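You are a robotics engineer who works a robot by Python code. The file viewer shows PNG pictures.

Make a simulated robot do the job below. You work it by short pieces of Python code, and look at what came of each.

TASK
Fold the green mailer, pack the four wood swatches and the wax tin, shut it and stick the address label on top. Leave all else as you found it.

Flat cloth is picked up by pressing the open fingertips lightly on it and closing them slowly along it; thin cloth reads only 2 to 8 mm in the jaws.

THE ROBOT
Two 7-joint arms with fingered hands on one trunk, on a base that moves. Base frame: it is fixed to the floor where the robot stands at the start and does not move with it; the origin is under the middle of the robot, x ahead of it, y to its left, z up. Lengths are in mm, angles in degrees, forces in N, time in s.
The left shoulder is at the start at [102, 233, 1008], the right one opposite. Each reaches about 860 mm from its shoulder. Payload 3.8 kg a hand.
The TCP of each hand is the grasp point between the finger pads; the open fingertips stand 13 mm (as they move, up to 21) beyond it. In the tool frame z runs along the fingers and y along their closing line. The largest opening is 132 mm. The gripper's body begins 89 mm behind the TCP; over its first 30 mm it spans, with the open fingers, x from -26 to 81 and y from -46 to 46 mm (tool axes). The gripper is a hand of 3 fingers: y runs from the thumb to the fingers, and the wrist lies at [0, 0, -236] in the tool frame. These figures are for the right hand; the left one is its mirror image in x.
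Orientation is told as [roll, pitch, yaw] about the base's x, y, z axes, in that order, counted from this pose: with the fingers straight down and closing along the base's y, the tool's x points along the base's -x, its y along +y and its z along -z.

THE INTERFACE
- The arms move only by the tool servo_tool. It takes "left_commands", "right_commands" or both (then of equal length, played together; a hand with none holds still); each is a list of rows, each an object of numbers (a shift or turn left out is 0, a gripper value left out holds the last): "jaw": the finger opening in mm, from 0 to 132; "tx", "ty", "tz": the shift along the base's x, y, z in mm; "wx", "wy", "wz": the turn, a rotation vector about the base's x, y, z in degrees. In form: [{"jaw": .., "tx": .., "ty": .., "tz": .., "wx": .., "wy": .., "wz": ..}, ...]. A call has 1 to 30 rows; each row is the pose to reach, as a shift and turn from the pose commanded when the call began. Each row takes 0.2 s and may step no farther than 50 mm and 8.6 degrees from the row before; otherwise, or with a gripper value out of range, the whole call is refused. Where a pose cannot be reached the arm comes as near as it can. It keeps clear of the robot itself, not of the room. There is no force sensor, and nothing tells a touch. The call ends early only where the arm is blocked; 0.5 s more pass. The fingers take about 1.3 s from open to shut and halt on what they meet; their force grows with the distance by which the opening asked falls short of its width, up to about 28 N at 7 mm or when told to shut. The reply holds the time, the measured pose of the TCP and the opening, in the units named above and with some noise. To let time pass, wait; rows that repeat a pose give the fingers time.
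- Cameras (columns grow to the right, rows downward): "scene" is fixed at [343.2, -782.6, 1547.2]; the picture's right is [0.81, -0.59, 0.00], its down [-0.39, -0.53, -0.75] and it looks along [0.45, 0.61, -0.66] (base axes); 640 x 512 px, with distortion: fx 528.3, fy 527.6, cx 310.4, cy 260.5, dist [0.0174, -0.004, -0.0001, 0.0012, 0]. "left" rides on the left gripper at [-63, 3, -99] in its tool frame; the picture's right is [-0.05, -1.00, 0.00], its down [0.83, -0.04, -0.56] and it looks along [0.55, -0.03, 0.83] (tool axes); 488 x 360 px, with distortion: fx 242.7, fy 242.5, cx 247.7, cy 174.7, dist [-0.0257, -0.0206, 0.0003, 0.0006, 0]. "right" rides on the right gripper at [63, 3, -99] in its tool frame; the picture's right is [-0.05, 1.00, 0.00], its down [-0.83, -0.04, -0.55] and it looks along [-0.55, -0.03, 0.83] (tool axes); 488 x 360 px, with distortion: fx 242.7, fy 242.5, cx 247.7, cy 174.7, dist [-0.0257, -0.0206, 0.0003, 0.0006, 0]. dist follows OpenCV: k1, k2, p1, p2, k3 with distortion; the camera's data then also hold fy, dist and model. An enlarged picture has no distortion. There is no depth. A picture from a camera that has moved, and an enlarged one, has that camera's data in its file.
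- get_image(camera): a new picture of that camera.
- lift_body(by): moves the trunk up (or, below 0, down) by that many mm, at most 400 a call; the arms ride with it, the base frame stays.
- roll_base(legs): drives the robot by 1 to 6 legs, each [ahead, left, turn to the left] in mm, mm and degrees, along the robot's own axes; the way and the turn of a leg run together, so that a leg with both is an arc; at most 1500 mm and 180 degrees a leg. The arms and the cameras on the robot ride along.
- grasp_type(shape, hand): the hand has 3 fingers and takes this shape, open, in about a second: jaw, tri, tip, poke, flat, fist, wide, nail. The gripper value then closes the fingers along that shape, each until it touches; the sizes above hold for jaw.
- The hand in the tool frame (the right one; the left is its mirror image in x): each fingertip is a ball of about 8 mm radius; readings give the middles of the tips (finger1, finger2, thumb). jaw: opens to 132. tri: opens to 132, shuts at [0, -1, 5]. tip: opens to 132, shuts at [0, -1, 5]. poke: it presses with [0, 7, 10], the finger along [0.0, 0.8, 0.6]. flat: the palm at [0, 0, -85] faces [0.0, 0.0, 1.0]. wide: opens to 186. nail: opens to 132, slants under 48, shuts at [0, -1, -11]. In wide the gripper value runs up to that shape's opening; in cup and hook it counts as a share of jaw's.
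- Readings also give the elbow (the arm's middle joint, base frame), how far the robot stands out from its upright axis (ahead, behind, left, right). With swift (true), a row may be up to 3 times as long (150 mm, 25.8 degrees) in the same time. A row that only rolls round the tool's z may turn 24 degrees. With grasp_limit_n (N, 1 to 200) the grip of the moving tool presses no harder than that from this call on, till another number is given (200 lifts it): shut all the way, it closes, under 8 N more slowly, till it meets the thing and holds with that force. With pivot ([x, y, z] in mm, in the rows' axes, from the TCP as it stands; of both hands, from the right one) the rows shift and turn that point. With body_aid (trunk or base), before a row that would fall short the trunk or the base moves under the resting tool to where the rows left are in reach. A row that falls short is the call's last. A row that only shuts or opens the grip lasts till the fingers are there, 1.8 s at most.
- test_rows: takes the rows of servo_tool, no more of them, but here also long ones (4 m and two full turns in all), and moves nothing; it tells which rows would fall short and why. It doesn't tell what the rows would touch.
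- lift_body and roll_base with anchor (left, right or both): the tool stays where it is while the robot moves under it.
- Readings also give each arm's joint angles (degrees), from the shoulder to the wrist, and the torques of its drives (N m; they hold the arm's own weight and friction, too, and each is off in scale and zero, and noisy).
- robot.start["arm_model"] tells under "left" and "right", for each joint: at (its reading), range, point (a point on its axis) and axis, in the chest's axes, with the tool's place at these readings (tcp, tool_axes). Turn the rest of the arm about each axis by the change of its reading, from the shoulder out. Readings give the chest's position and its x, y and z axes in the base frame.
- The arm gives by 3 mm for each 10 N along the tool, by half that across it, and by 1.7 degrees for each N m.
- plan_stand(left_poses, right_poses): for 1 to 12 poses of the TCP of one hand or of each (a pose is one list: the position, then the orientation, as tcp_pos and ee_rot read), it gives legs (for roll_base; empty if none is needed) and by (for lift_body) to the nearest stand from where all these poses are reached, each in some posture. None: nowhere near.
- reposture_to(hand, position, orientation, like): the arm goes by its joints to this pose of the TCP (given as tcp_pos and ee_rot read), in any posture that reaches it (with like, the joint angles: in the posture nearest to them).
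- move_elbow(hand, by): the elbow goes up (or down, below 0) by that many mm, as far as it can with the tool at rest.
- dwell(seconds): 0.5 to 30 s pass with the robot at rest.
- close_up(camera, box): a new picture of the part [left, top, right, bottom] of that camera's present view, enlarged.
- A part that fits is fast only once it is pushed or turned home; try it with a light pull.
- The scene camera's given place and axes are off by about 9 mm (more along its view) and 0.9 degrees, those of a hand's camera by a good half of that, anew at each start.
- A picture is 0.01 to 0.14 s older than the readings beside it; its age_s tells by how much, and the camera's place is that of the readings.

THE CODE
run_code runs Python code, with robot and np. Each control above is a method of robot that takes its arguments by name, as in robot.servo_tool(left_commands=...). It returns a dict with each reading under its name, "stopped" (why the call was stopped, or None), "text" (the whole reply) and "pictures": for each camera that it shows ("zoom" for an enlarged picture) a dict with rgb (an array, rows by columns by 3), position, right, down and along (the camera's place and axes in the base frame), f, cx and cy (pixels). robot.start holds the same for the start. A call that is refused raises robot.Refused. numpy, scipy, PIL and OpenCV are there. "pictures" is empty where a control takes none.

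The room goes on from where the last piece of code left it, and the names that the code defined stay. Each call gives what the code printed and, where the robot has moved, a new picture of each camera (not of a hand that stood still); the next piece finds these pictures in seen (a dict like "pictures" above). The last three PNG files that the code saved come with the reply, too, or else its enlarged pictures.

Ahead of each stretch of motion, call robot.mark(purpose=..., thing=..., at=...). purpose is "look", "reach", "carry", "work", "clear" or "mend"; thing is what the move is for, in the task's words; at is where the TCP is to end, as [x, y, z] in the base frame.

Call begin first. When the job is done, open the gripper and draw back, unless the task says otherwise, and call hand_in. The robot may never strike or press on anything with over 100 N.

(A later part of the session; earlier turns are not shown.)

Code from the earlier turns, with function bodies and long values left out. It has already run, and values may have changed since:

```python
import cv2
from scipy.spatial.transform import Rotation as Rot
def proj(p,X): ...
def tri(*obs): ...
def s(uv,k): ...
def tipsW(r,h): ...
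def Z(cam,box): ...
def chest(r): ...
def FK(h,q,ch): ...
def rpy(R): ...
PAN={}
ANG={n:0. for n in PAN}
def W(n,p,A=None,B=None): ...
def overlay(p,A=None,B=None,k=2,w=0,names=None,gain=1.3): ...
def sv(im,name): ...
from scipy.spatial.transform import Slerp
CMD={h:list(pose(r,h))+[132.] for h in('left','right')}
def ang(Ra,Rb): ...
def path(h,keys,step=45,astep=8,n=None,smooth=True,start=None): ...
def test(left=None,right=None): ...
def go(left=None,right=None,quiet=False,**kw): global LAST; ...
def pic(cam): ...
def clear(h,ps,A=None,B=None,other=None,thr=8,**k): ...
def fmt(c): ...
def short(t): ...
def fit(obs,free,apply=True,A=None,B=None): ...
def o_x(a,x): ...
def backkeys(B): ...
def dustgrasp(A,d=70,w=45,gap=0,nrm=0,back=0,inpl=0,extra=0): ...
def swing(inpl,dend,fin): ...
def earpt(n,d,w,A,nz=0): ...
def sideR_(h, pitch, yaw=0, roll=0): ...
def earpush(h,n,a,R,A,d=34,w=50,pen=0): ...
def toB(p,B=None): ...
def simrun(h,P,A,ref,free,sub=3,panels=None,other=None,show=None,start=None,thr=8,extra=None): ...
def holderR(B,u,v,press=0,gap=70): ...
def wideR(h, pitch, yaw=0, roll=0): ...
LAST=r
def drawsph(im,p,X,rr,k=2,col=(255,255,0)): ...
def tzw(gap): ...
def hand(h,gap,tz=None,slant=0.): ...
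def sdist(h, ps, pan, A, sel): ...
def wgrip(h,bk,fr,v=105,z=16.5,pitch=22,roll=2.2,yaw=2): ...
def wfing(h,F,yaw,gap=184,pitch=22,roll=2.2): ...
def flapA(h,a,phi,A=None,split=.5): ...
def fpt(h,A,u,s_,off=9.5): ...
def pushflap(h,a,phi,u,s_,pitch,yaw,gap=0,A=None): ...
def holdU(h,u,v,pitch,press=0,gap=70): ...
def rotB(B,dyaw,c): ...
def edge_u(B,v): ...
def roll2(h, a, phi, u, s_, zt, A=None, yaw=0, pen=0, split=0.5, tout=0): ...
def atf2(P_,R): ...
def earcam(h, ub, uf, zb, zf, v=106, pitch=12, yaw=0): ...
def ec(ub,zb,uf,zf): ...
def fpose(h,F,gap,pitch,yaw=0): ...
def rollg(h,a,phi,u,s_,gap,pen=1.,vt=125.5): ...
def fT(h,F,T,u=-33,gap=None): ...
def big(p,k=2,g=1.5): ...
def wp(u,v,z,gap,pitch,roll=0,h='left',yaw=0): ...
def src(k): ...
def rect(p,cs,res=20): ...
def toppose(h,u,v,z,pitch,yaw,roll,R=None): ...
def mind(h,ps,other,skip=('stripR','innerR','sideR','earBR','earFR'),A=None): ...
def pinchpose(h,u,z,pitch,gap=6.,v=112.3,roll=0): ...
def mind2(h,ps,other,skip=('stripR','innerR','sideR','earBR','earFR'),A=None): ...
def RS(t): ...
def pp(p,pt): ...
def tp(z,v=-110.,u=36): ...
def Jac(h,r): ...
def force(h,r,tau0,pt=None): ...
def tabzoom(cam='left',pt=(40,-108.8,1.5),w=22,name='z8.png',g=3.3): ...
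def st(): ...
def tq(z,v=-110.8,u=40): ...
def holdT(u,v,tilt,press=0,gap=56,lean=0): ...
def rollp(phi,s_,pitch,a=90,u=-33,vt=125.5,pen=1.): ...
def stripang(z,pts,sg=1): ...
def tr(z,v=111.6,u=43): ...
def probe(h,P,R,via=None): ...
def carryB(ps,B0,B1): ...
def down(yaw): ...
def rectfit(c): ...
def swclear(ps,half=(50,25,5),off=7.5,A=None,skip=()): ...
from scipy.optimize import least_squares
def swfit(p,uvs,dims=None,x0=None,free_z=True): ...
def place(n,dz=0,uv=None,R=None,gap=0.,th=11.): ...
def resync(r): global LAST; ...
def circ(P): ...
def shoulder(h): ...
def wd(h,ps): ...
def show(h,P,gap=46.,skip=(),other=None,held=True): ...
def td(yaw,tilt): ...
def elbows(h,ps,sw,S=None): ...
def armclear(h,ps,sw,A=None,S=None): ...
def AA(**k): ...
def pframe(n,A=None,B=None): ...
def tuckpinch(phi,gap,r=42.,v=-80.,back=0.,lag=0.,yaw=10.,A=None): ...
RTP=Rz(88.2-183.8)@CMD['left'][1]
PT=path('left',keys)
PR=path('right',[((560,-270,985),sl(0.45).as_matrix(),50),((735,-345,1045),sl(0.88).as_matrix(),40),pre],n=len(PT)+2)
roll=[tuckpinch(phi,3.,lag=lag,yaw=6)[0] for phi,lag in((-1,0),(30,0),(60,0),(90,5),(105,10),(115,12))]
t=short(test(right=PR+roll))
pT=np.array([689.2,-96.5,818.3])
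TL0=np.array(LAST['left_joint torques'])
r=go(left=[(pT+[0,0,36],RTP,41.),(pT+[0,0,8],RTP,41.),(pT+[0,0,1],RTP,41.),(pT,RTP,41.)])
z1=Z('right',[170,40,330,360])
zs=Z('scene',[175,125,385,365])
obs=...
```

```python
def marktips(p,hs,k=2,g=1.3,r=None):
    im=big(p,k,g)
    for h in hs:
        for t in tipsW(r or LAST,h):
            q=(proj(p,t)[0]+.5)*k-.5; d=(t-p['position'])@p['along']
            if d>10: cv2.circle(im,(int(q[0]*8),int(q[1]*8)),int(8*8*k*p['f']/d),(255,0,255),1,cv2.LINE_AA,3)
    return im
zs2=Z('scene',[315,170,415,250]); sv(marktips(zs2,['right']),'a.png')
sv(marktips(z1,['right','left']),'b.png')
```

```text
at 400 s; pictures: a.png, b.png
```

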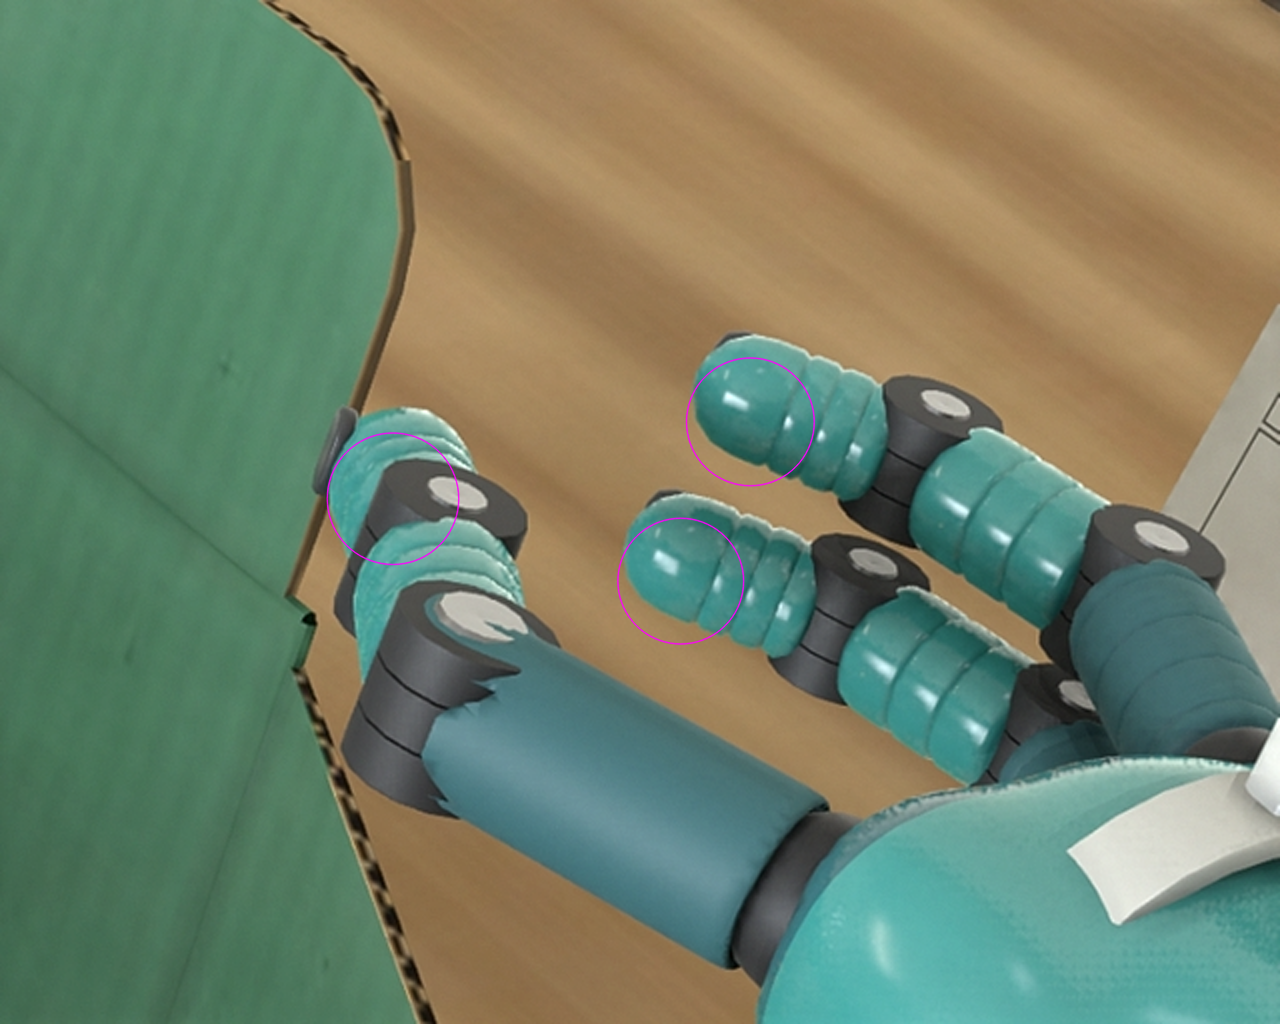

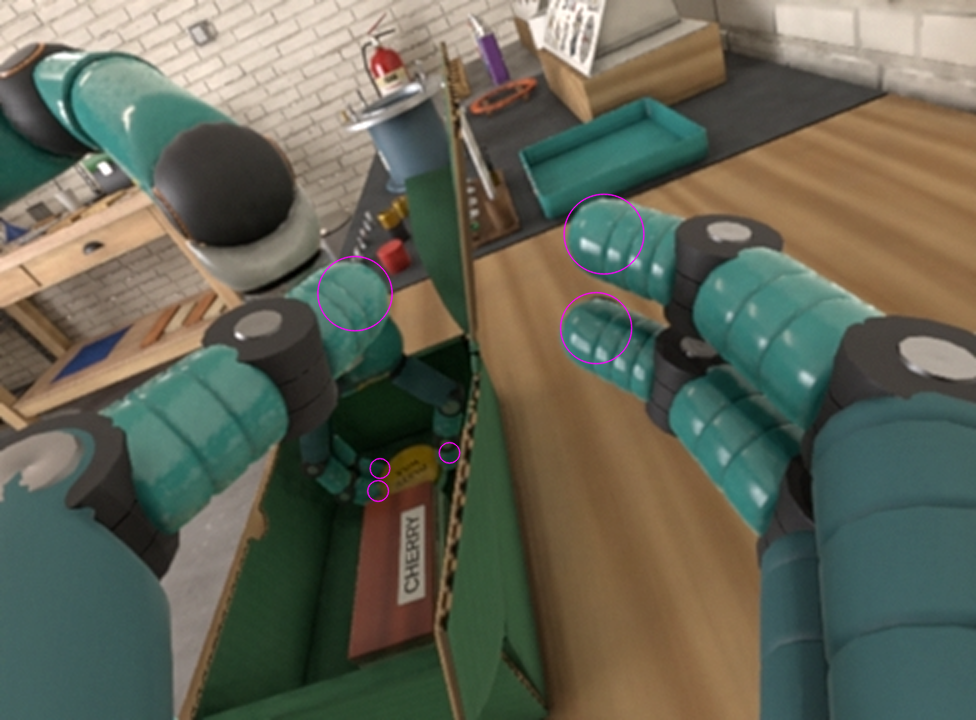

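```python
ANG['lid']=-13.0; ANG['tuck']=0.; ANG['dustR']=15.; ANG['dustL']=35.5
def dustpinch(h,A,gap,s_=104.,d=36.,psi=45.,gam=0.,back=0.,B=None):
    n='dustR' if h=='right' else 'dustL'; sg=-1 if h=='right' else 1
    P=W(n,np.array([148+s_,sg*(104.5+d),0]),A,B).reshape(3)
    A2=dict(A); A2[n]=A[n]+gam; F=pframe(n,A2,B)
    z=-(np.cos(np.radians(psi))*sg*F[:,1]+np.sin(np.radians(psi))*F[:,0]); y=-F[:,2]; R=np.stack([np.cross(y,z),y,z],1)
    F0=pframe(n,A,B); z0=-(np.cos(np.radians(psi))*sg*F0[:,1]+np.sin(np.radians(psi))*F0[:,0])
    return (P-z*4.5-z0*back,R,gap)
def alpha2lid(a): return a+90-ANG['back']
sched=[(-17.5,None,40,8),(-15,50,42,0),(-10,72,44,-10),(-2,90,45,-18),(10,96,46,-22),(25,96,48,-22),(40,96,51,-22),(48,96,54,-22),(52,96,56,-22)]
for tk in (55,66):
  print('tuck',tk)
  for a,phi,psi,gam in sched:
    A=AA(lid=alpha2lid(a),tuck=tk,dustR=phi or ANG['dustR'],dustL=phi or ANG['dustL'])
    R_=dustpinch('right',A,3.,psi=psi,gam=gam); L_=dustpinch('left',A,3.,psi=psi,gam=gam)
    print(a,phi,R_[0].round(),np.round(R_[1][:,2],2).tolist(),round(wd('right',R_)),round(wd('left',L_)),mind2('right',R_,L_,skip=('dustR',),A=A),mind2('left',L_,None,skip=('dustL',),A=A)[:1],fmt([c for c in clear('right',R_,A=A) if c[0] not in PAN]))
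```

```text
tuck 55
-17.5 None [ 782. -295.  979.] [0.11, 0.7, -0.7] 567 517 [(22.6, 'lid/f1tip'), (39.4, 'tuck/f1tip'), (92.9, 'back/f2tip')] [(22.3, 'lid/f1tip')] 
-15 50 [ 759. -282.  985.] [0.39, 0.47, -0.79] 478 489 [(19.9, 'lid/f1tip'), (37.2, 'tuck/f1.1'), (92.1, 'stripR/f2tip')] [(19.9, 'lid/f1tip')] 
-10 72 [ 743. -269.  986.] [0.52, 0.32, -0.79] 435 443 [(17.2, 'lid/f1tip'), (33.9, 'tuck/f1.1'), (91.0, 'stripR/f2tip')] [(17.2, 'lid/f1tip')] 
-2 90 [ 726. -256.  983.] [0.65, 0.2, -0.73] 390 394 [(15.5, 'lid/f1tip'), (29.6, 'tuck/f1.3'), (86.7, 'stripR/f2tip')] [(15.5, 'lid/f1tip')] 
10 96 [ 705. -252.  973.] [0.79, 0.17, -0.59] 338 340 [(14.7, 'lid/f1tip'), (27.9, 'tuck/f1.3'), (76.7, 'stripR/f2tip')] [(14.7, 'lid/f1tip')] 
25 96 [ 681. -251.  955.] [0.9, 0.16, -0.4] 295 297 [(14.5, 'lid/f1tip'), (27.2, 'tuck/f1.3'), (59.1, 'stripR/f2tip')] [(14.5, 'lid/f1tip')] 
40 96 [ 663. -250.  932.] [0.97, 0.14, -0.21] 286 289 [(14.1, 'lid/f1tip'), (26.2, 'tuck/f1.3'), (36.7, 'stripR/f2tip')] [(14.1, 'lid/f1tip')] 
48 96 [ 656. -250.  918.] [0.98, 0.13, -0.12] 294 297 [(13.7, 'lid/f1tip'), (23.3, 'stripR/f2.1'), (24.1, 'tuck/body')] [(13.7, 'lid/f1tip')] 
52 96 [ 653. -250.  910.] [0.99, 0.12, -0.09] 300 304 [(13.5, 'lid/f1tip'), (16.0, 'stripR/f2.1'), (17.5, 'innerR/f2.1')] [(13.5, 'lid/f1tip')] 
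tuck 66
-17.5 None [ 782. -295.  979.] [0.11, 0.7, -0.7] 567 517 [(22.6, 'lid/f1tip'), (39.3, 'tuck/f1tip'), (92.9, 'back/f2tip')] [(22.3, 'lid/f1tip')] 
-15 50 [ 759. -282.  985.] [0.39, 0.47, -0.79] 478 489 [(19.9, 'lid/f1tip'), (36.8, 'tuck/f1.1'), (92.1, 'stripR/f2tip')] [(19.9, 'lid/f1tip')] 
-10 72 [ 743. -269.  986.] [0.52, 0.32, -0.79] 435 443 [(17.2, 'lid/f1tip'), (30.1, 'tuck/th.8'), (91.0, 'stripR/f2tip')] [(17.2, 'lid/f1tip')] 
-2 90 [ 726. -256.  983.] [0.65, 0.2, -0.73] 390 394 [(15.5, 'lid/f1tip'), (25.0, 'tuck/f1.3'), (86.7, 'stripR/f2tip')] [(15.5, 'lid/f1tip')] 
10 96 [ 705. -252.  973.] [0.79, 0.17, -0.59] 338 340 [(14.7, 'lid/f1tip'), (23.1, 'tuck/f1.3'), (76.7, 'stripR/f2tip')] [(14.7, 'lid/f1tip')] 
25 96 [ 681. -251.  955.] [0.9, 0.16, -0.4] 295 297 [(14.5, 'lid/f1tip'), (21.0, 'tuck/th.9'), (59.1, 'stripR/f2tip')] [(14.5, 'lid/f1tip')] 
40 96 [ 663. -250.  932.] [0.97, 0.14, -0.21] 286 289 [(14.1, 'lid/f1tip'), (17.7, 'tuck/th.9'), (36.7, 'stripR/f2tip')] [(14.1, 'lid/f1tip')] 
48 96 [ 656. -250.  918.] [0.98, 0.13, -0.12] 294 297 [(13.7, 'lid/f1tip'), (14.4, 'tuck/th.9'), (23.3, 'stripR/f2.1')] [(13.7, 'lid/f1tip')] 
52 96 [ 653. -250.  910.] [0.99, 0.12, -0.09] 300 304 [(12.1, 'tuck/th.9'), (13.5, 'lid/f1tip'), (16.0, 'stripR/f2.1')] [(12.1, 'tuck/th.9')]
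at 400 s; pictures: none, as the robot has not moved
```

```python
preL=dustpinch('left',ANG,36.,psi=42,gam=4,back=52); print(preL[0],rpy(preL[1]),wd('left',preL))
sl=Slerp([0,1],Rot.from_matrix([RTP,preL[1]])); print(ang(RTP,preL[1]))
keys=[((pT[0]-1,pT[1]+1,868),RTP,60),((682,-88,912),RTP,58),((672,-40,965),sl(0.3).as_matrix(),50),((700,10,1020),sl(0.7).as_matrix(),42),preL]
PE=path('left',keys,start=(pT,RTP,60.)); show('left',PE,held=False)
for tk in (30,60,90,115):
    ps,A=tuckpinch(tk,3.,yaw=6); print(tk,mind2('left',preL,ps,skip=(),A=A))
for b in (52,35,20,10,0):
    q=dustpinch('left',ANG,36.,psi=42,gam=4,back=b); print(b,q[0].round(),mind2('left',q,None,skip=(),A=AA(tuck=62)))
app=[tuckpinch(0,34.,back=b,yaw=6,v=-82)[0] for b in (35,10,0)]
x2=[dustpinch('left',AA(lid=alpha2lid(a),dustL=phi or ANG['dustL']),3.,psi=psi,gam=gam) for a,phi,psi,gam in sched]
print(len(PE),short(test(left=PE+x2)))
```

```text
[ 769.2   15.7 1023.1] [-16.5 -35.5 -41.2] 530.902542888486
137.43281181506842
0 [688. -96. 862.] [-0.  5. 88.] wd 516  [(19.2, 'lid/th.7'), (25.2, 'back/th.5')] 
1 [683. -90. 907.] [-0.  5. 88.] wd 510  [(36.5, 'innerL/f1tip'), (36.9, 'stripL/f1tip')] 
2 [679. -81. 925.] [-3.  5. 82.] wd 498  [(40.8, 'stripL/f1tip'), (41.3, 'innerL/f1tip')] 
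3 [677. -72. 937.] [-6.  4. 75.] wd 484  [(45.5, 'stripL/f1tip'), (46.6, 'innerL/f1tip')] 
4 [675. -63. 946.] [-9.  3. 68.] wd 471  [(51.3, 'stripL/f1tip'), (52.8, 'innerL/f1tip')] 
5 [673. -53. 953.] [-11.   1.  60.] wd 458  [(58.0, 'stripL/f1tip'), (59.4, 'sideL/f1tip')] 
6 [672. -44. 961.] [-14.  -0.  53.] wd 447  [(63.7, 'stripL/f2tip'), (65.1, 'innerL/f2tip')] 
7 [672. -36. 969.] [-16.  -2.  46.] wd 438  [(71.5, 'stripL/f2tip'), (72.9, 'sideL/f2tip')] 
8 [674. -28. 979.] [-18.  -5.  39.] wd 432  [(78.8, 'dustL/thtip'), (81.8, 'stripL/f2tip')] 
9 [676. -19. 989.] [-20.  -7.  32.] wd 428  [(76.4, 'dustL/f1tip'), (93.5, 'stripL/f2tip')] 
10 [680. -10. 999.] [-21. -10.  26.] wd 427  [(72.5, 'dustL/f1tip'), (101.9, 'lid/thtip')] 
11 [ 685.   -3. 1007.] [-22. -13.  19.] wd 428  [(68.3, 'dustL/f1tip'), (104.8, 'lid/thtip')] 
12 [ 690.    4. 1014.] [-23. -16.  12.] wd 432  [(63.5, 'dustL/f1tip'), (106.7, 'lid/thtip')] 
13 [ 696.    8. 1019.] [-23. -19.   5.] wd 437  [(57.6, 'dustL/f1tip'), (107.3, 'lid/thtip')] 
14 [ 702.   11. 1020.] [-23. -22.  -2.] wd 444  [(50.1, 'dustL/f1tip'), (106.2, 'lid/thtip')] 
15 [ 711.   12. 1021.] [-23. -25. -10.] wd 454  [(40.6, 'dustL/f1tip'), (101.7, 'lid/f1tip')] 
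16 [ 723.   14. 1022.] [-22. -28. -17.] wd 469  [(31.0, 'dustL/f1tip'), (91.9, 'lid/f1tip')] 
17 [ 737.   15. 1023.] [-21. -31. -25.] wd 487  [(24.1, 'dustL/f1tip'), (81.8, 'lid/f1tip')] 
18 [ 753.   15. 1023.] [-19. -33. -33.] wd 508  [(23.9, 'dustL/f1tip'), (72.2, 'lid/f1tip')] 
19 [ 769.   16. 1023.] [-17. -36. -41.] wd 531  [(25.8, 'dustL/f2tip'), (64.2, 'lid/f1tip')] 
30 [(25.8, 'dustL/f2tip'), (64.2, 'lid/f1tip'), (66.4, 'tuck/thtip')]
60 [(25.8, 'dustL/f2tip'), (52.7, 'tuck/thtip'), (64.2, 'lid/f1tip')]
90 [(25.8, 'dustL/f2tip'), (43.0, 'tuck/thtip'), (64.2, 'lid/f1tip')]
115 [(25.8, 'dustL/f2tip'), (45.6, 'tuck/thtip'), (64.2, 'lid/f1tip')]
52 [ 769.   16. 1023.] [(25.8, 'dustL/f2tip'), (51.8, 'tuck/thtip'), (64.2, 'lid/f1tip')]
35 [ 772.    5. 1010.] [(16.8, 'dustL/f2tip'), (47.8, 'tuck/thtip'), (52.7, 'lid/f1tip')]
20 [775.  -4. 999.] [(14.1, 'dustL/f2.1'), (43.0, 'lid/f1tip'), (46.1, 'tuck/th.1')]
10 [777. -10. 991.] [(13.6, 'dustL/f2.2'), (36.9, 'lid/f1tip'), (45.9, 'tuck/th.4')]
0 [779. -16. 983.] [(13.2, 'dustL/f2.3'), (31.0, 'lid/f1tip'), (45.1, 'tuck/th.4')]
20 left hand would fall short: row 27, 28, 29 (row 27: joint 5 at its end (1 is at the shoulder); short by 32.0 mm and 14.0 degrees; another posture of the arm reaches the last pose; with body_aid the robot looks for a place from which the rows are in reach)
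at 400 s; pictures: scene
```

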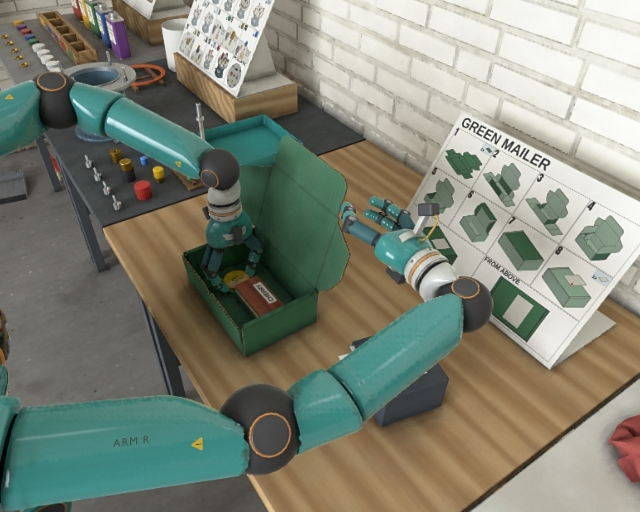

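```python
def ikq(h,ps,sw,q0,ch=None):
    ch=ch or chest(LAST); E,_,_=elbows(h,ps,sw)
    def f(q):
        p,R,pts,axs=FK(h,q,ch)
        return np.r_[(p-ps[0]),200*Rot.from_matrix(R@ps[1].T).as_rotvec(),0.05*(pts[3]-E)]
    r_=least_squares(f,q0); return r_.x,float(np.linalg.norm(r_.fun[:6]))
wrap=lambda a:(a+180)%360-180
def flipq(q): q=np.array(q); q[4]=wrap(q[4]+180); q[5]=-q[5]; q[6]=wrap(q[6]+180); return q
for h in('left','right'):
  for sw in(25,0,-30):
    q=np.array(LAST[h+'_joint angles']); print(h,sw)
    P=[dustpinch(h,AA(lid=alpha2lid(a),dustL=phi or ANG['dustL'],dustR=phi or ANG['dustR']),3.,psi=psi,gam=gam) for a,phi,psi,gam in sched]
    for i,p in enumerate(P):
        q,e=ikq(h,p,sw,q)
        if i in(0,3,5,6,8): print('  ',sched[i][0],np.round(q).astype(int).tolist(),round(e,1),'flipped',np.round(flipq(q)[4:]).astype(int).tolist())
```

```text
left 25
   -17.5 [127, 66, -105, 79, -42, 46, -111] 0.0 flipped [138, -46, 69]
   -2 [133, 68, -103, 113, -113, 47, -22] 0.0 flipped [67, -47, 158]
   25 [122, 67, -107, 134, -167, 69, 14] 0.0 flipped [13, -69, -166]
   40 [112, 61, -111, 136, -190, 85, 19] 0.0 flipped [-10, -85, -161]
   52 [105, 56, -114, 133, -202, 94, 19] 0.0 flipped [-22, -94, -161]
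left 0
   -17.5 [106, 66, -69, 79, -67, 59, -99] 0.0 flipped [113, -59, 81]
   -2 [104, 66, -66, 112, -118, 67, -33] 0.0 flipped [62, -67, 147]
   25 [90, 66, -70, 134, -165, 75, -10] 0.0 flipped [15, -75, 170]
   40 [83, 63, -77, 136, -192, 80, -5] 0.0 flipped [-12, -80, 175]
   52 [79, 59, -83, 133, -208, 84, -2] 0.0 flipped [-28, -84, 178]
left -30
   -17.5 [88, 54, -33, 78, -91, 79, -95] 0.0 flipped [89, -79, 85]
   -2 [82, 50, -32, 111, -129, 88, -48] 0.0 flipped [51, -88, 132]
   25 [64, 50, -37, 133, -168, 82, -38] 0.0 flipped [12, -82, 142]
   40 [55, 49, -44, 135, -193, 74, -33] 0.0 flipped [-13, -74, 147]
   52 [50, 49, -50, 133, -210, 70, -28] 0.0 flipped [-30, -70, 152]
right 25
   -17.5 [120, 61, -100, 61, 155, -62, 39] 0.0 flipped [-25, 62, -141]
   -2 [132, 68, -101, 114, 65, -52, 163] 0.0 flipped [-115, 52, -17]
   25 [121, 64, -105, 135, 15, -76, 195] 0.0 flipped [-165, 76, 15]
   40 [112, 57, -110, 136, -6, -92, 200] 0.0 flipped [174, 92, 20]
   52 [107, 52, -114, 133, -18, -101, 200] 0.0 flipped [162, 101, 20]
right 0
   -17.5 [105, 60, -68, 61, 130, -70, 51] 0.0 flipped [-50, 70, -129]
   -2 [104, 65, -64, 114, 60, -71, 152] 0.0 flipped [-120, 71, -28]
   25 [91, 63, -71, 135, 14, -82, 172] 0.0 flipped [-166, 82, -8]
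   40 [85, 59, -79, 136, -11, -88, 176] 0.0 flipped [169, 88, -4]
   52 [81, 56, -86, 133, -27, -92, 178] 0.0 flipped [153, 92, -2]
right -30
   -17.5 [91, 51, -34, 60, 104, -84, 58] 0.0 flipped [-76, 84, -122]
   -2 [82, 49, -32, 113, 48, -92, 136] 0.0 flipped [-132, 92, -44]
   25 [66, 47, -39, 134, 9, -88, 144] 0.0 flipped [-171, 88, -36]
   40 [57, 47, -48, 136, -16, -81, 148] 0.0 flipped [164, 81, -32]
   52 [53, 46, -55, 133, -32, -78, 153] 0.0 flipped [148, 78, -27]
at 400 s; pictures: none, as the robot has not moved
```

```python
def x2path(h,psi0,psi1,psiE=56,gamE=-22,gam0=4,aE=52,A0=None,roll=0.,gap=3.):
    A0=A0 or ANG; n='dustR' if h=='right' else 'dustL'; a0=A0['lid']+A0['back']-90
    S=[(a0,A0[n],psi0,gam0),(a0+2,50,psi0+(psi1-psi0)*.3,0),(-10,72,psi0+(psi1-psi0)*.65,gamE*.45),(-2,90,psi1,gamE*.8)]+[(a,96,psi1+(psiE-psi1)*(a+2)/(aE+2),gamE) for a in(10,25,40,aE)]
    out=[]
    for a,phi,psi,gam in S:
        A=dict(A0); A['lid']=a+90-A0['back']; A[n]=phi; out.append(dustpinch(h,A,gap,psi=psi,gam=gam))
    return out
def exitL(psi0,gam0=4):
    pre=dustpinch('left',ANG,36.,psi=psi0,gam=gam0,back=52); sl=Slerp([0,1],Rot.from_matrix([RTP,pre[1]]))
    return [(np.array([682,-88,912.]),RTP,58.),(np.array([668,-30,965.]),sl(0.3).as_matrix(),50.),(pre[0]+[-60,5,0],sl(0.7).as_matrix(),42.),pre]
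for psi0,psi1 in((40,40),(35,30),(30,25),(25,20),(20,20),(15,15),(10,10),(0,0),(25,10)):
    P=exitL(psi0)+x2path('left',psi0,psi1)
    print(psi0,psi1,short(test(left=P))[:200])
roll=[tuckpinch(phi,3.,lag=lag,yaw=6)[0] for phi,lag in((0,0),(60,0),(115,12),(62,0))]
for psi0,psi1 in((40,45),(25,25)):
    P=roll+[dustpinch('right',ANG,36.,psi=psi0,gam=4,back=52)]+x2path('right',psi0,psi1)
    print('R',psi0,psi1,short(test(right=P))[:200])
```

```text
40 40 left hand would fall short: row 11, 12 (row 11: joint 5 at its end (1 is at the shoulder); short by 32.0 mm and 12.0 degrees; another posture of the arm reaches the last pose; with body_aid the robot 
35 30 left hand would fall short: row 10, 11, 12 (row 10: joint 5 at its end (1 is at the shoulder); short by 18.0 mm and 6.0 degrees; another posture of the arm reaches the last pose; with body_aid the rob
30 25 every row is in reach
25 20 every row is in reach
20 20 every row is in reach
15 15 every row is in reach
10 10 every row is in reach
0 0 every row is in reach
25 10 every row is in reach
R 40 45 every row is in reach
R 25 25 every row is in reach
at 400 s; pictures: scene
```

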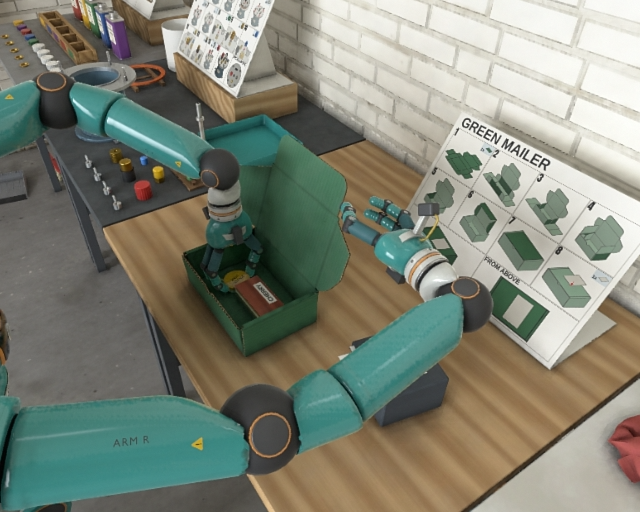

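```python
PSI=24.
def x2sched(aE=50.,psiE=52.,A0=None):
    A0=A0 or ANG; a0=A0['lid']+A0['back']-90
    return [(a0,0.,PSI,4),(a0+2,0.3,PSI,0),(-10,0.62,PSI,-10),(-2,0.9,PSI,-18),(10,1.,PSI,-22),(25,1.,PSI+(psiE-PSI)*.35,-22),(40,1.,PSI+(psiE-PSI)*.72,-22),(aE,1.,psiE,-22)]
def x2poses(h,S,A0=None,phiE=96.,gap=3.,B=None):
    A0=A0 or ANG; out=[]
    for a,f,psi,gam in S:
        A=dict(A0); A['lid']=a+90-A0['back']
        for n in('dustL','dustR'): A[n]=A0[n]+(phiE-A0[n])*f
        out.append((dustpinch(h,A,gap,psi=psi,gam=gam,B=B),A))
    return out
preL=dustpinch('left',ANG,36.,psi=PSI,gam=4,back=50); sl=Slerp([0,1],Rot.from_matrix([RTP,preL[1]])); print(preL[0],rpy(preL[1]),ang(RTP,preL[1]))
keys=[((pT[0]-1,pT[1]+1,868),RTP,60),((682,-86,912),sl(0.03).as_matrix(),58),((672,-35,955),sl(0.3).as_matrix(),50),((700,22,995),sl(0.7).as_matrix(),42),preL]
PE=path('left',keys,start=(pT,RTP,60.),astep=8.4); show('left',PE,held=False)
print(len(PE),short(test(left=PE+[p for p,A in x2poses('left',x2sched())])))
for tk in (60,90,115):
    ps,A=tuckpinch(tk,3.,yaw=6); print(tk,mind2('left',preL,ps,skip=(),A=A))
for (p,A),(q,_) in zip(x2poses('right',x2sched(),AA(tuck=64)),x2poses('left',x2sched(),AA(tuck=64))):
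    print(p[0].round(),np.round(p[1][:,2],2).tolist(),round(wd('right',p)),mind2('right',p,q,skip=('dustR',),A=A),fmt([c for c in clear('right',p,A=A) if c[0] not in PAN]))
```

```text
[ 760.4   22.3 1009.5] [-22.4 -52.5 -32.9] 138.34852535029128
0 [688. -96. 861.] [-0.  5. 88.] wd 516  [(19.1, 'lid/th.7'), (24.9, 'back/th.5')] 
1 [683. -88. 906.] [-2.  5. 85.] wd 504  [(32.9, 'innerL/f1tip'), (33.3, 'stripL/f1tip')] 
2 [679. -78. 924.] [-6.  4. 79.] wd 486  [(35.6, 'stripL/f1tip'), (36.2, 'innerL/f1tip')] 
3 [676. -67. 935.] [-10.   2.  72.] wd 466  [(39.7, 'stripL/f1tip'), (41.0, 'innerL/f1tip')] 
4 [674. -55. 943.] [-13.  -0.  65.] wd 447  [(45.9, 'stripL/f1tip'), (47.4, 'sideL/f1tip')] 
5 [672. -44. 949.] [-17.  -3.  59.] wd 428  [(49.7, 'stripL/f2tip'), (51.2, 'innerL/f2tip')] 
6 [672. -34. 956.] [-20.  -5.  52.] wd 412  [(55.3, 'stripL/f2tip'), (56.6, 'sideL/f2tip')] 
7 [673. -24. 963.] [-23.  -9.  46.] wd 398  [(63.4, 'stripL/f2tip'), (64.4, 'sideL/f2tip')] 
8 [675. -13. 970.] [-26. -12.  39.] wd 388  [(69.2, 'dustL/thtip'), (73.4, 'stripL/f2tip')] 
9 [679.  -2. 976.] [-28. -16.  33.] wd 381  [(66.9, 'dustL/thtip'), (84.3, 'stripL/f2tip')] 
10 [684.   8. 982.] [-30. -20.  27.] wd 377  [(64.9, 'dustL/thtip'), (95.0, 'stripL/f2tip')] 
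11 [689.  16. 987.] [-31. -24.  21.] wd 378  [(63.3, 'dustL/thtip'), (102.5, 'lid/thtip')] 
12 [695.  21. 992.] [-32. -28.  14.] wd 381  [(59.2, 'dustL/f1tip'), (103.9, 'lid/thtip')] 
13 [701.  22. 996.] [-32. -32.   8.] wd 387  [(53.0, 'dustL/f1tip'), (103.6, 'lid/thtip')] 
14 [709.  22. 999.] [-32. -37.   1.] wd 398  [(44.9, 'dustL/f1tip'), (101.0, 'lid/thtip')] 
15 [ 720.   22. 1002.] [-31. -41.  -6.] wd 413  [(36.1, 'dustL/f1tip'), (96.1, 'lid/thtip')] 
16 [ 732.   22. 1005.] [-29. -45. -14.] wd 432  [(27.3, 'dustL/f1tip'), (89.6, 'lid/thtip')] 
17 [ 746.   22. 1008.] [-26. -49. -23.] wd 454  [(22.8, 'dustL/f1tip'), (81.1, 'lid/f1tip')] 
18 [ 760.   22. 1010.] [-22. -53. -33.] wd 480  [(21.7, 'dustL/thtip'), (73.6, 'lid/f1tip')] 
19 every row is in reach
60 [(21.7, 'dustL/thtip'), (66.0, 'tuck/thtip'), (73.6, 'lid/f1tip')]
90 [(21.7, 'dustL/thtip'), (52.4, 'tuck/thtip'), (73.6, 'lid/f1tip')]
115 [(21.7, 'dustL/thtip'), (50.2, 'tuck/thtip'), (73.6, 'lid/f1tip')]
[ 782. -296.  978.] [0.19, 0.86, -0.48] 553 [(24.3, 'lid/f1tip'), (39.4, 'tuck/f1tip'), (90.2, 'back/f2tip')] 
[ 764. -288.  983.] [0.47, 0.69, -0.55] 463 [(23.1, 'lid/f1tip'), (38.4, 'tuck/f1tip'), (89.5, 'stripR/f2tip')] 
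[ 744. -273.  985.] [0.68, 0.5, -0.53] 387 [(20.7, 'lid/f1tip'), (35.4, 'tuck/f1tip'), (88.1, 'stripR/f2tip')] 
[ 725. -258.  981.] [0.85, 0.29, -0.44] 335 [(19.0, 'lid/f1tip'), (32.0, 'tuck/f1.1'), (84.3, 'stripR/f2tip')] 
[ 704. -252.  971.] [0.94, 0.22, -0.25] 306 [(18.3, 'lid/f1tip'), (30.6, 'tuck/f1.1'), (74.9, 'stripR/f2tip')] 
[ 681. -251.  954.] [0.97, 0.2, -0.17] 292 [(16.6, 'lid/f1tip'), (28.3, 'tuck/f1.3'), (58.4, 'stripR/f2tip')] 
[ 663. -250.  931.] [0.98, 0.17, -0.09] 294 [(15.0, 'lid/f1tip'), (24.7, 'tuck/f1.3'), (36.3, 'stripR/f2.1')] 
[ 654. -250.  914.] [0.99, 0.14, -0.05] 302 [(14.0, 'lid/f1tip'), (18.7, 'tuck/th.9'), (19.2, 'stripR/f2.1')]
at 400 s; pictures: scene
```

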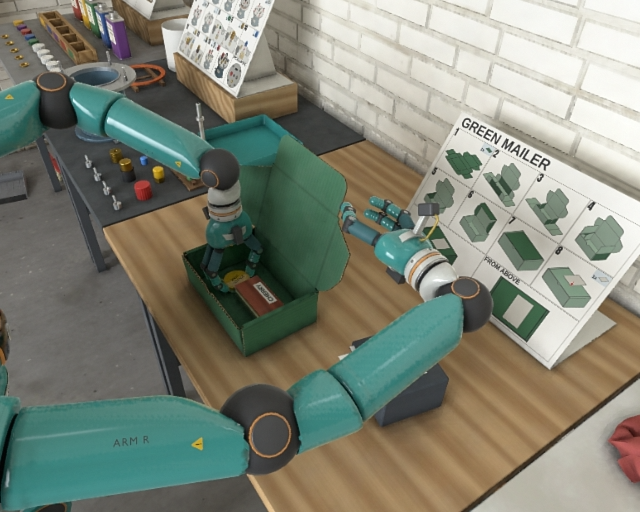

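```python
OFFR=np.array([-1.5,1.0,1.0])
def off(ps,o): return (ps[0]+o,ps[1],ps[2])
app=[off(tuckpinch(0,34.,back=b,yaw=6,v=-81)[0],OFFR) for b in (38,14,0)]
LL=[(pT,RTP,60.)]+PE
robot.mark(purpose='clear',thing='wax tin',at=[float(x) for x in preL[0]])
r=go(left=LL,right=[tuple(CMD['right'])]*(len(LL)-3)+app)
z1=Z('right',[130,40,370,300]); sv(overlay(z1,k=2,gain=1.4,names=['lid','tuck']),'a.png')
zs=Z('scene',[175,105,415,365]); sv(overlay(zs,k=2,gain=1.3),'b.png')
```

```text
NOTE ["left joints allow a turn about the tool's z of: [60.0, -340.0]", "right joints allow a turn about the tool's z of: [150.0, -200.0]"]
left tcp [ 759.    22.9 1007. ] err [-1.4  0.6 -2.5] aerr [-0.1  0.  -0.2] gap 37.9 tips [[-11.0, 26.6, 5.0], [12.7, 25.1, 5.7], [-0.2, -27.2, 3.6]] 
    q [101.2, 80.3, -72.7, 90.8, -47.5, 40.2, -117.0] tau [14.31, 5.13, 7.52, -0.92, 0.25, -0.72, -0.06] elbow [402.1, 336.6, 1145.2]
right tcp [ 817.4 -237.7 1051.3] err [ 1.2  0.6 -2.7] aerr [0.1 0.2 0.2] gap 35.8 tips [[12.0, 24.9, 4.9], [-11.7, 24.8, 5.2], [0.1, -26.1, 4.4]] 
    q [87.0, 40.3, -24.4, 43.3, 135.7, -74.0, 28.7] tau [17.62, 7.39, 4.29, 3.88, 0.81, 0.28, -0.04] elbow [487.5, -493.4, 1016.0]
t 405.4 stopped None chest [152.8, -149.9, 1099.6]
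at 405 s; pictures: scene, right, left, a.png, b.png
```

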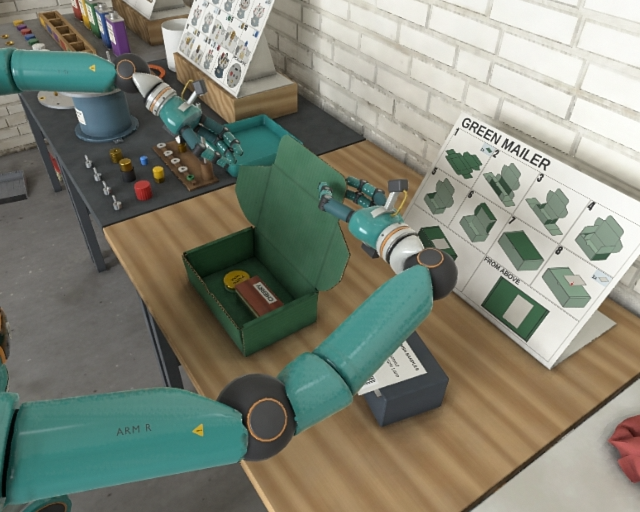

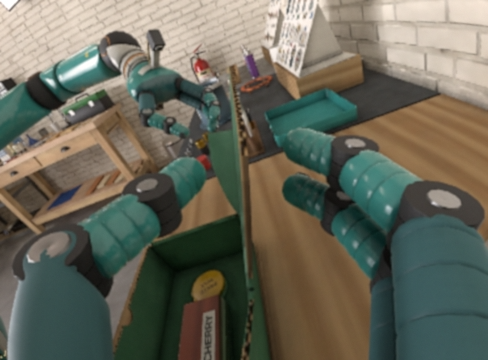

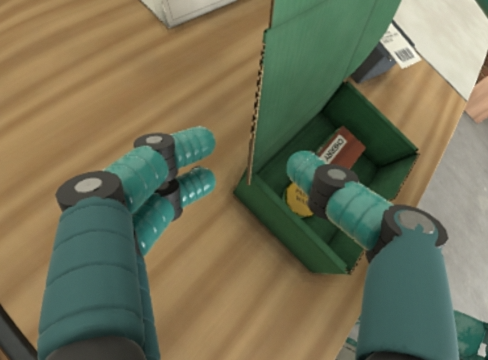

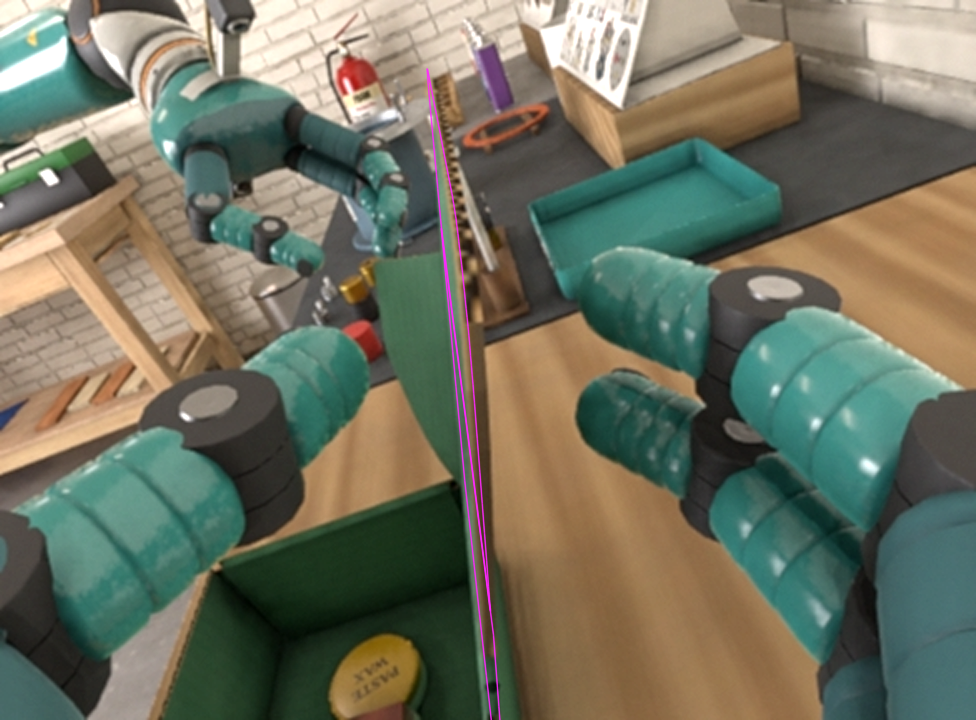

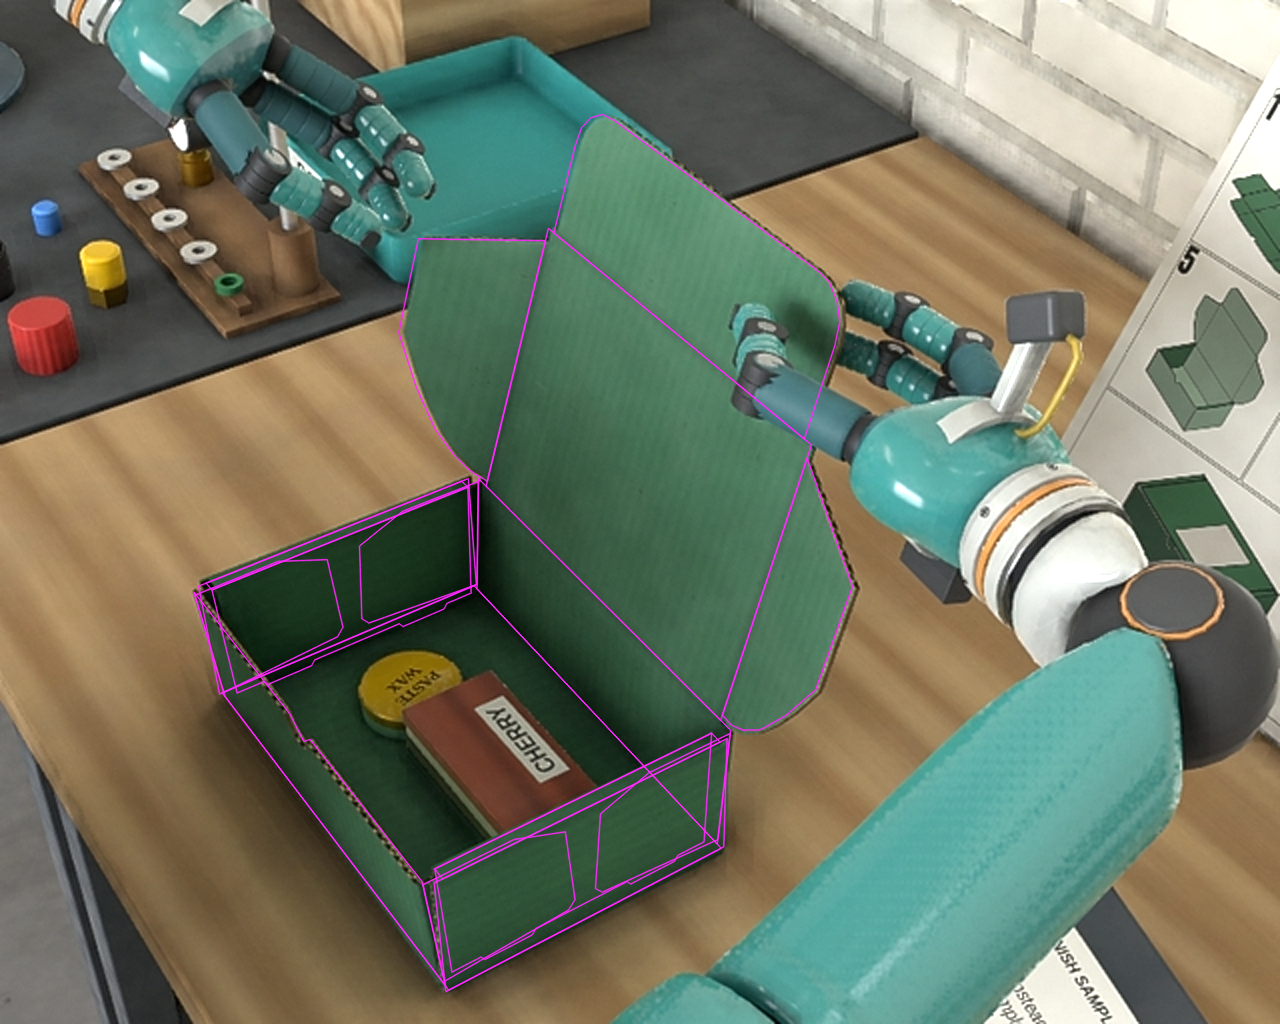

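```python
print(short(test(left=[dustpinch('left',ANG,36.,psi=PSI,gam=4)]+[p for p,A in x2poses('left',x2sched())])))
def lagf(phi): return float(np.interp(phi,[0,60,114],[0,2,12]))
def offf(phi): return np.array([np.interp(phi,[0,114],[-1.5,-1.]),1.0,np.interp(phi,[0,40,114],[1,0.5,-1])])
def tk(phi,gap=0.,**k): return off(tuckpinch(phi,gap,lag=lagf(phi),yaw=6,v=-81,**k)[0],offf(phi))
phis=[6,13,21,29,37,45,53,61,69,78,87,96,105,111,114]
P=[tk(p) for p in phis]
print(short(test(right=P)),[round(ang(a[1],b[1]),1) for a,b in zip([CMD['right']]+P,P)])
TR0=np.array(LAST['right_joint torques'])
robot.mark(purpose='work',thing='tuck flap of the mailer lid',at=[float(x) for x in P[-1][0]])
r=go(right=[(CMD['right'][0],CMD['right'][1],0.)]+P[:7],grasp_limit_n=18); print(force('right',r,TR0)[0])
zs=Z('scene',[175,105,415,365]); sv(overlay(zs,AA(tuck=53),k=2,gain=1.3),'b.png')
```

```text
every row is in reach
every row is in reach [np.float64(5.8), np.float64(6.8), np.float64(7.7), np.float64(7.7), np.float64(7.7), np.float64(7.7), np.float64(7.7), np.float64(7.6), np.float64(6.5), np.float64(7.3), np.float64(7.3), np.float64(7.3), np.float64(7.3), np.float64(4.9), np.float64(2.4)]
NOTE ["right joints allow a turn about the tool's z of: [200.0, -160.0]"]
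right tcp [ 780.  -237.4 1051.7] err [ 0.5 -0.3  4.3] aerr [ 0.6 -0.1  0.1] gap 1.0 tips [[11.9, 9.1, 5.4], [-11.8, 5.5, 5.4], [1.3, -7.2, 2.6]] 
    q [76.9, 41.5, -15.8, 61.7, 129.1, -69.3, -14.1] tau [12.04, 7.22, 1.29, 2.28, -1.21, -0.58, -0.13] elbow [461.5, -521.2, 973.1]
t 409.2 stopped None chest [151.1, -149.5, 1097.9]
[1.5 1.6 8.7]
at 409 s; pictures: scene, right, b.png
```

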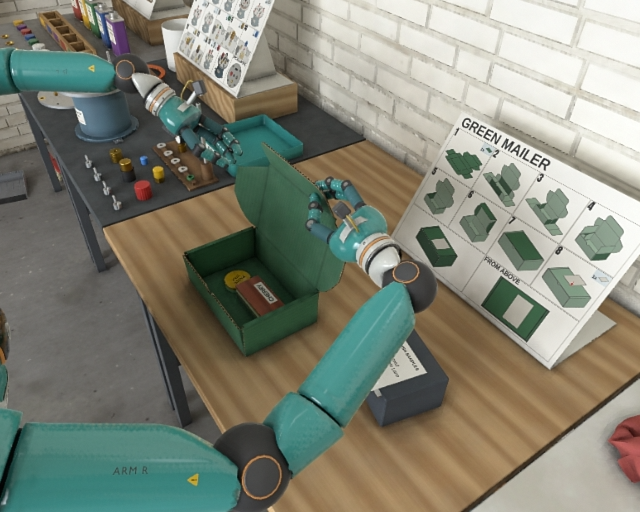

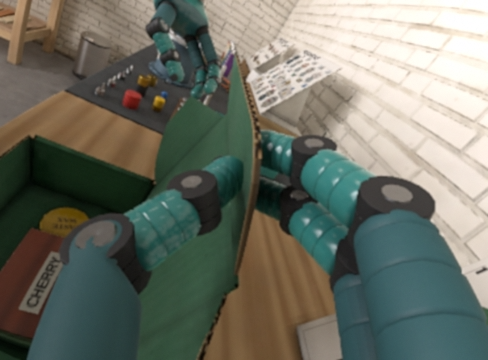

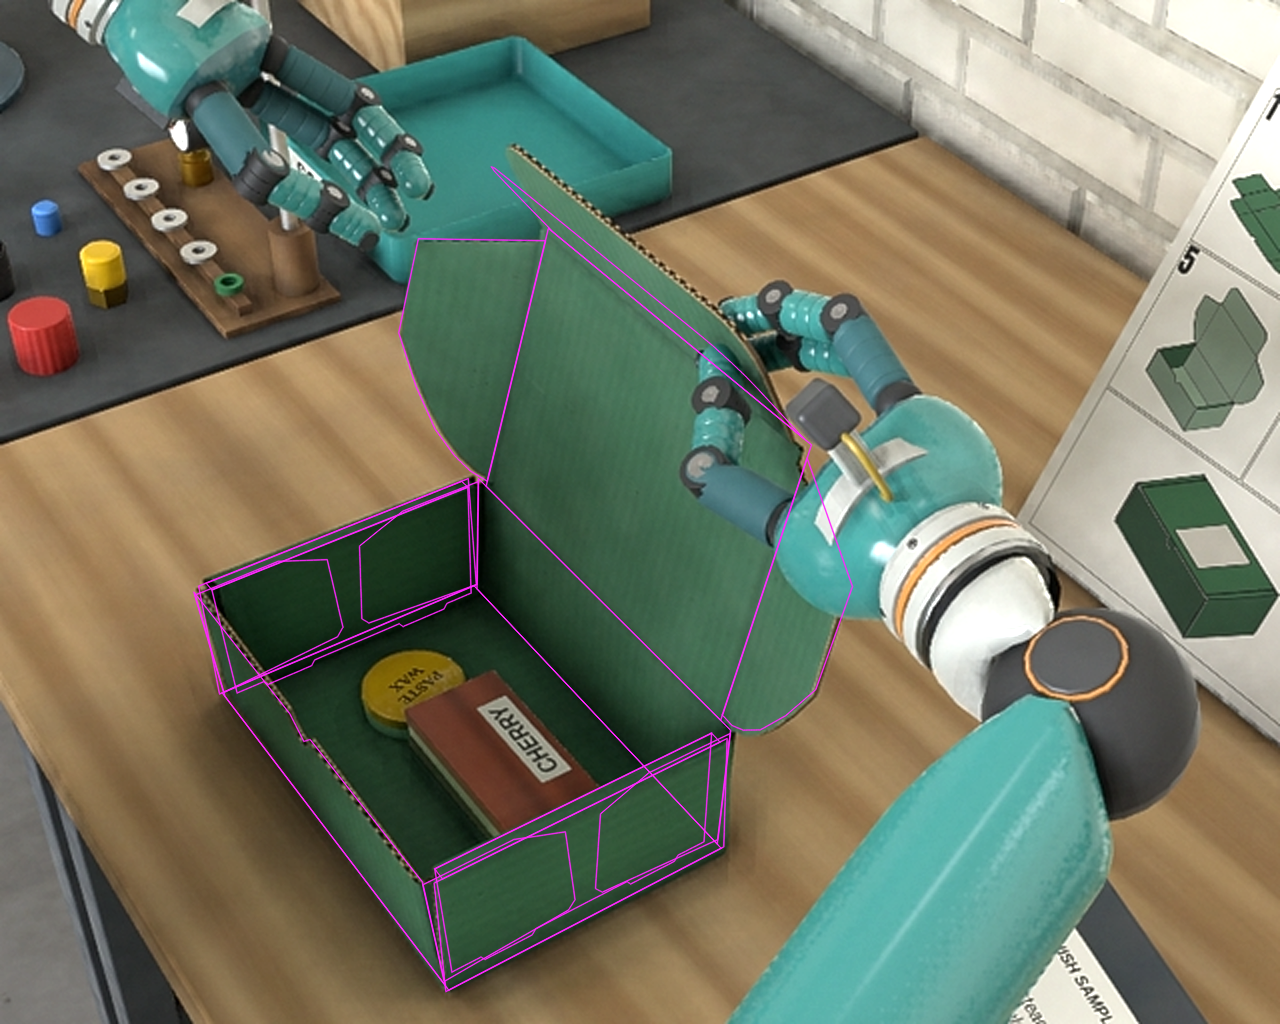

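```python
def lagf(phi): return float(np.interp(phi,[0,60,119],[0,2,15]))
P2=[tk(p) for p in [61,69,78,87,96,105,113,119]]
for p in (105,119): print(mind2('right',(tk(p)[0]+[0,0,3],tk(p)[1],3.),None,skip=('tuck',),A=AA(tuck=p-6)))
r=go(right=P2); print(force('right',r,TR0)[0])
zs=Z('scene',[175,105,415,365]); sv(overlay(zs,AA(tuck=112),k=2,gain=1.3),'b.png')
pl_=pic('left'); sv(overlay(pl_,AA(tuck=112),k=2,gain=1.3),'a.png')
```

```text
[(12.1, 'dustR/body'), (20.6, 'lid/f2.1'), (99.3, 'stripR/th.7')]
[(6.4, 'dustR/body'), (18.8, 'lid/f2.1'), (88.1, 'stripR/th.7')]
NOTE ["right joints allow a turn about the tool's z of: [260.0, -110.0]"]
right tcp [ 763.3 -235.5 1007.2] err [0.3 1.1 3.6] aerr [ 0.2 -0.6  0.3] gap 1.6 tips [[12.3, 6.2, 3.9], [-11.5, 9.2, 4.8], [1.3, -7.2, 2.6]] 
    q [70.0, 36.6, -8.2, 65.4, 121.3, -71.9, -67.7] tau [12.54, 7.08, 2.19, 2.36, -0.58, -0.29, 0.05] elbow [446.3, -510.9, 933.6]
t 411.2 stopped None chest [151.4, -149.3, 1097.9]
[1.6 1.4 7.5]
at 411 s; pictures: scene, right, b.png, a.png
```

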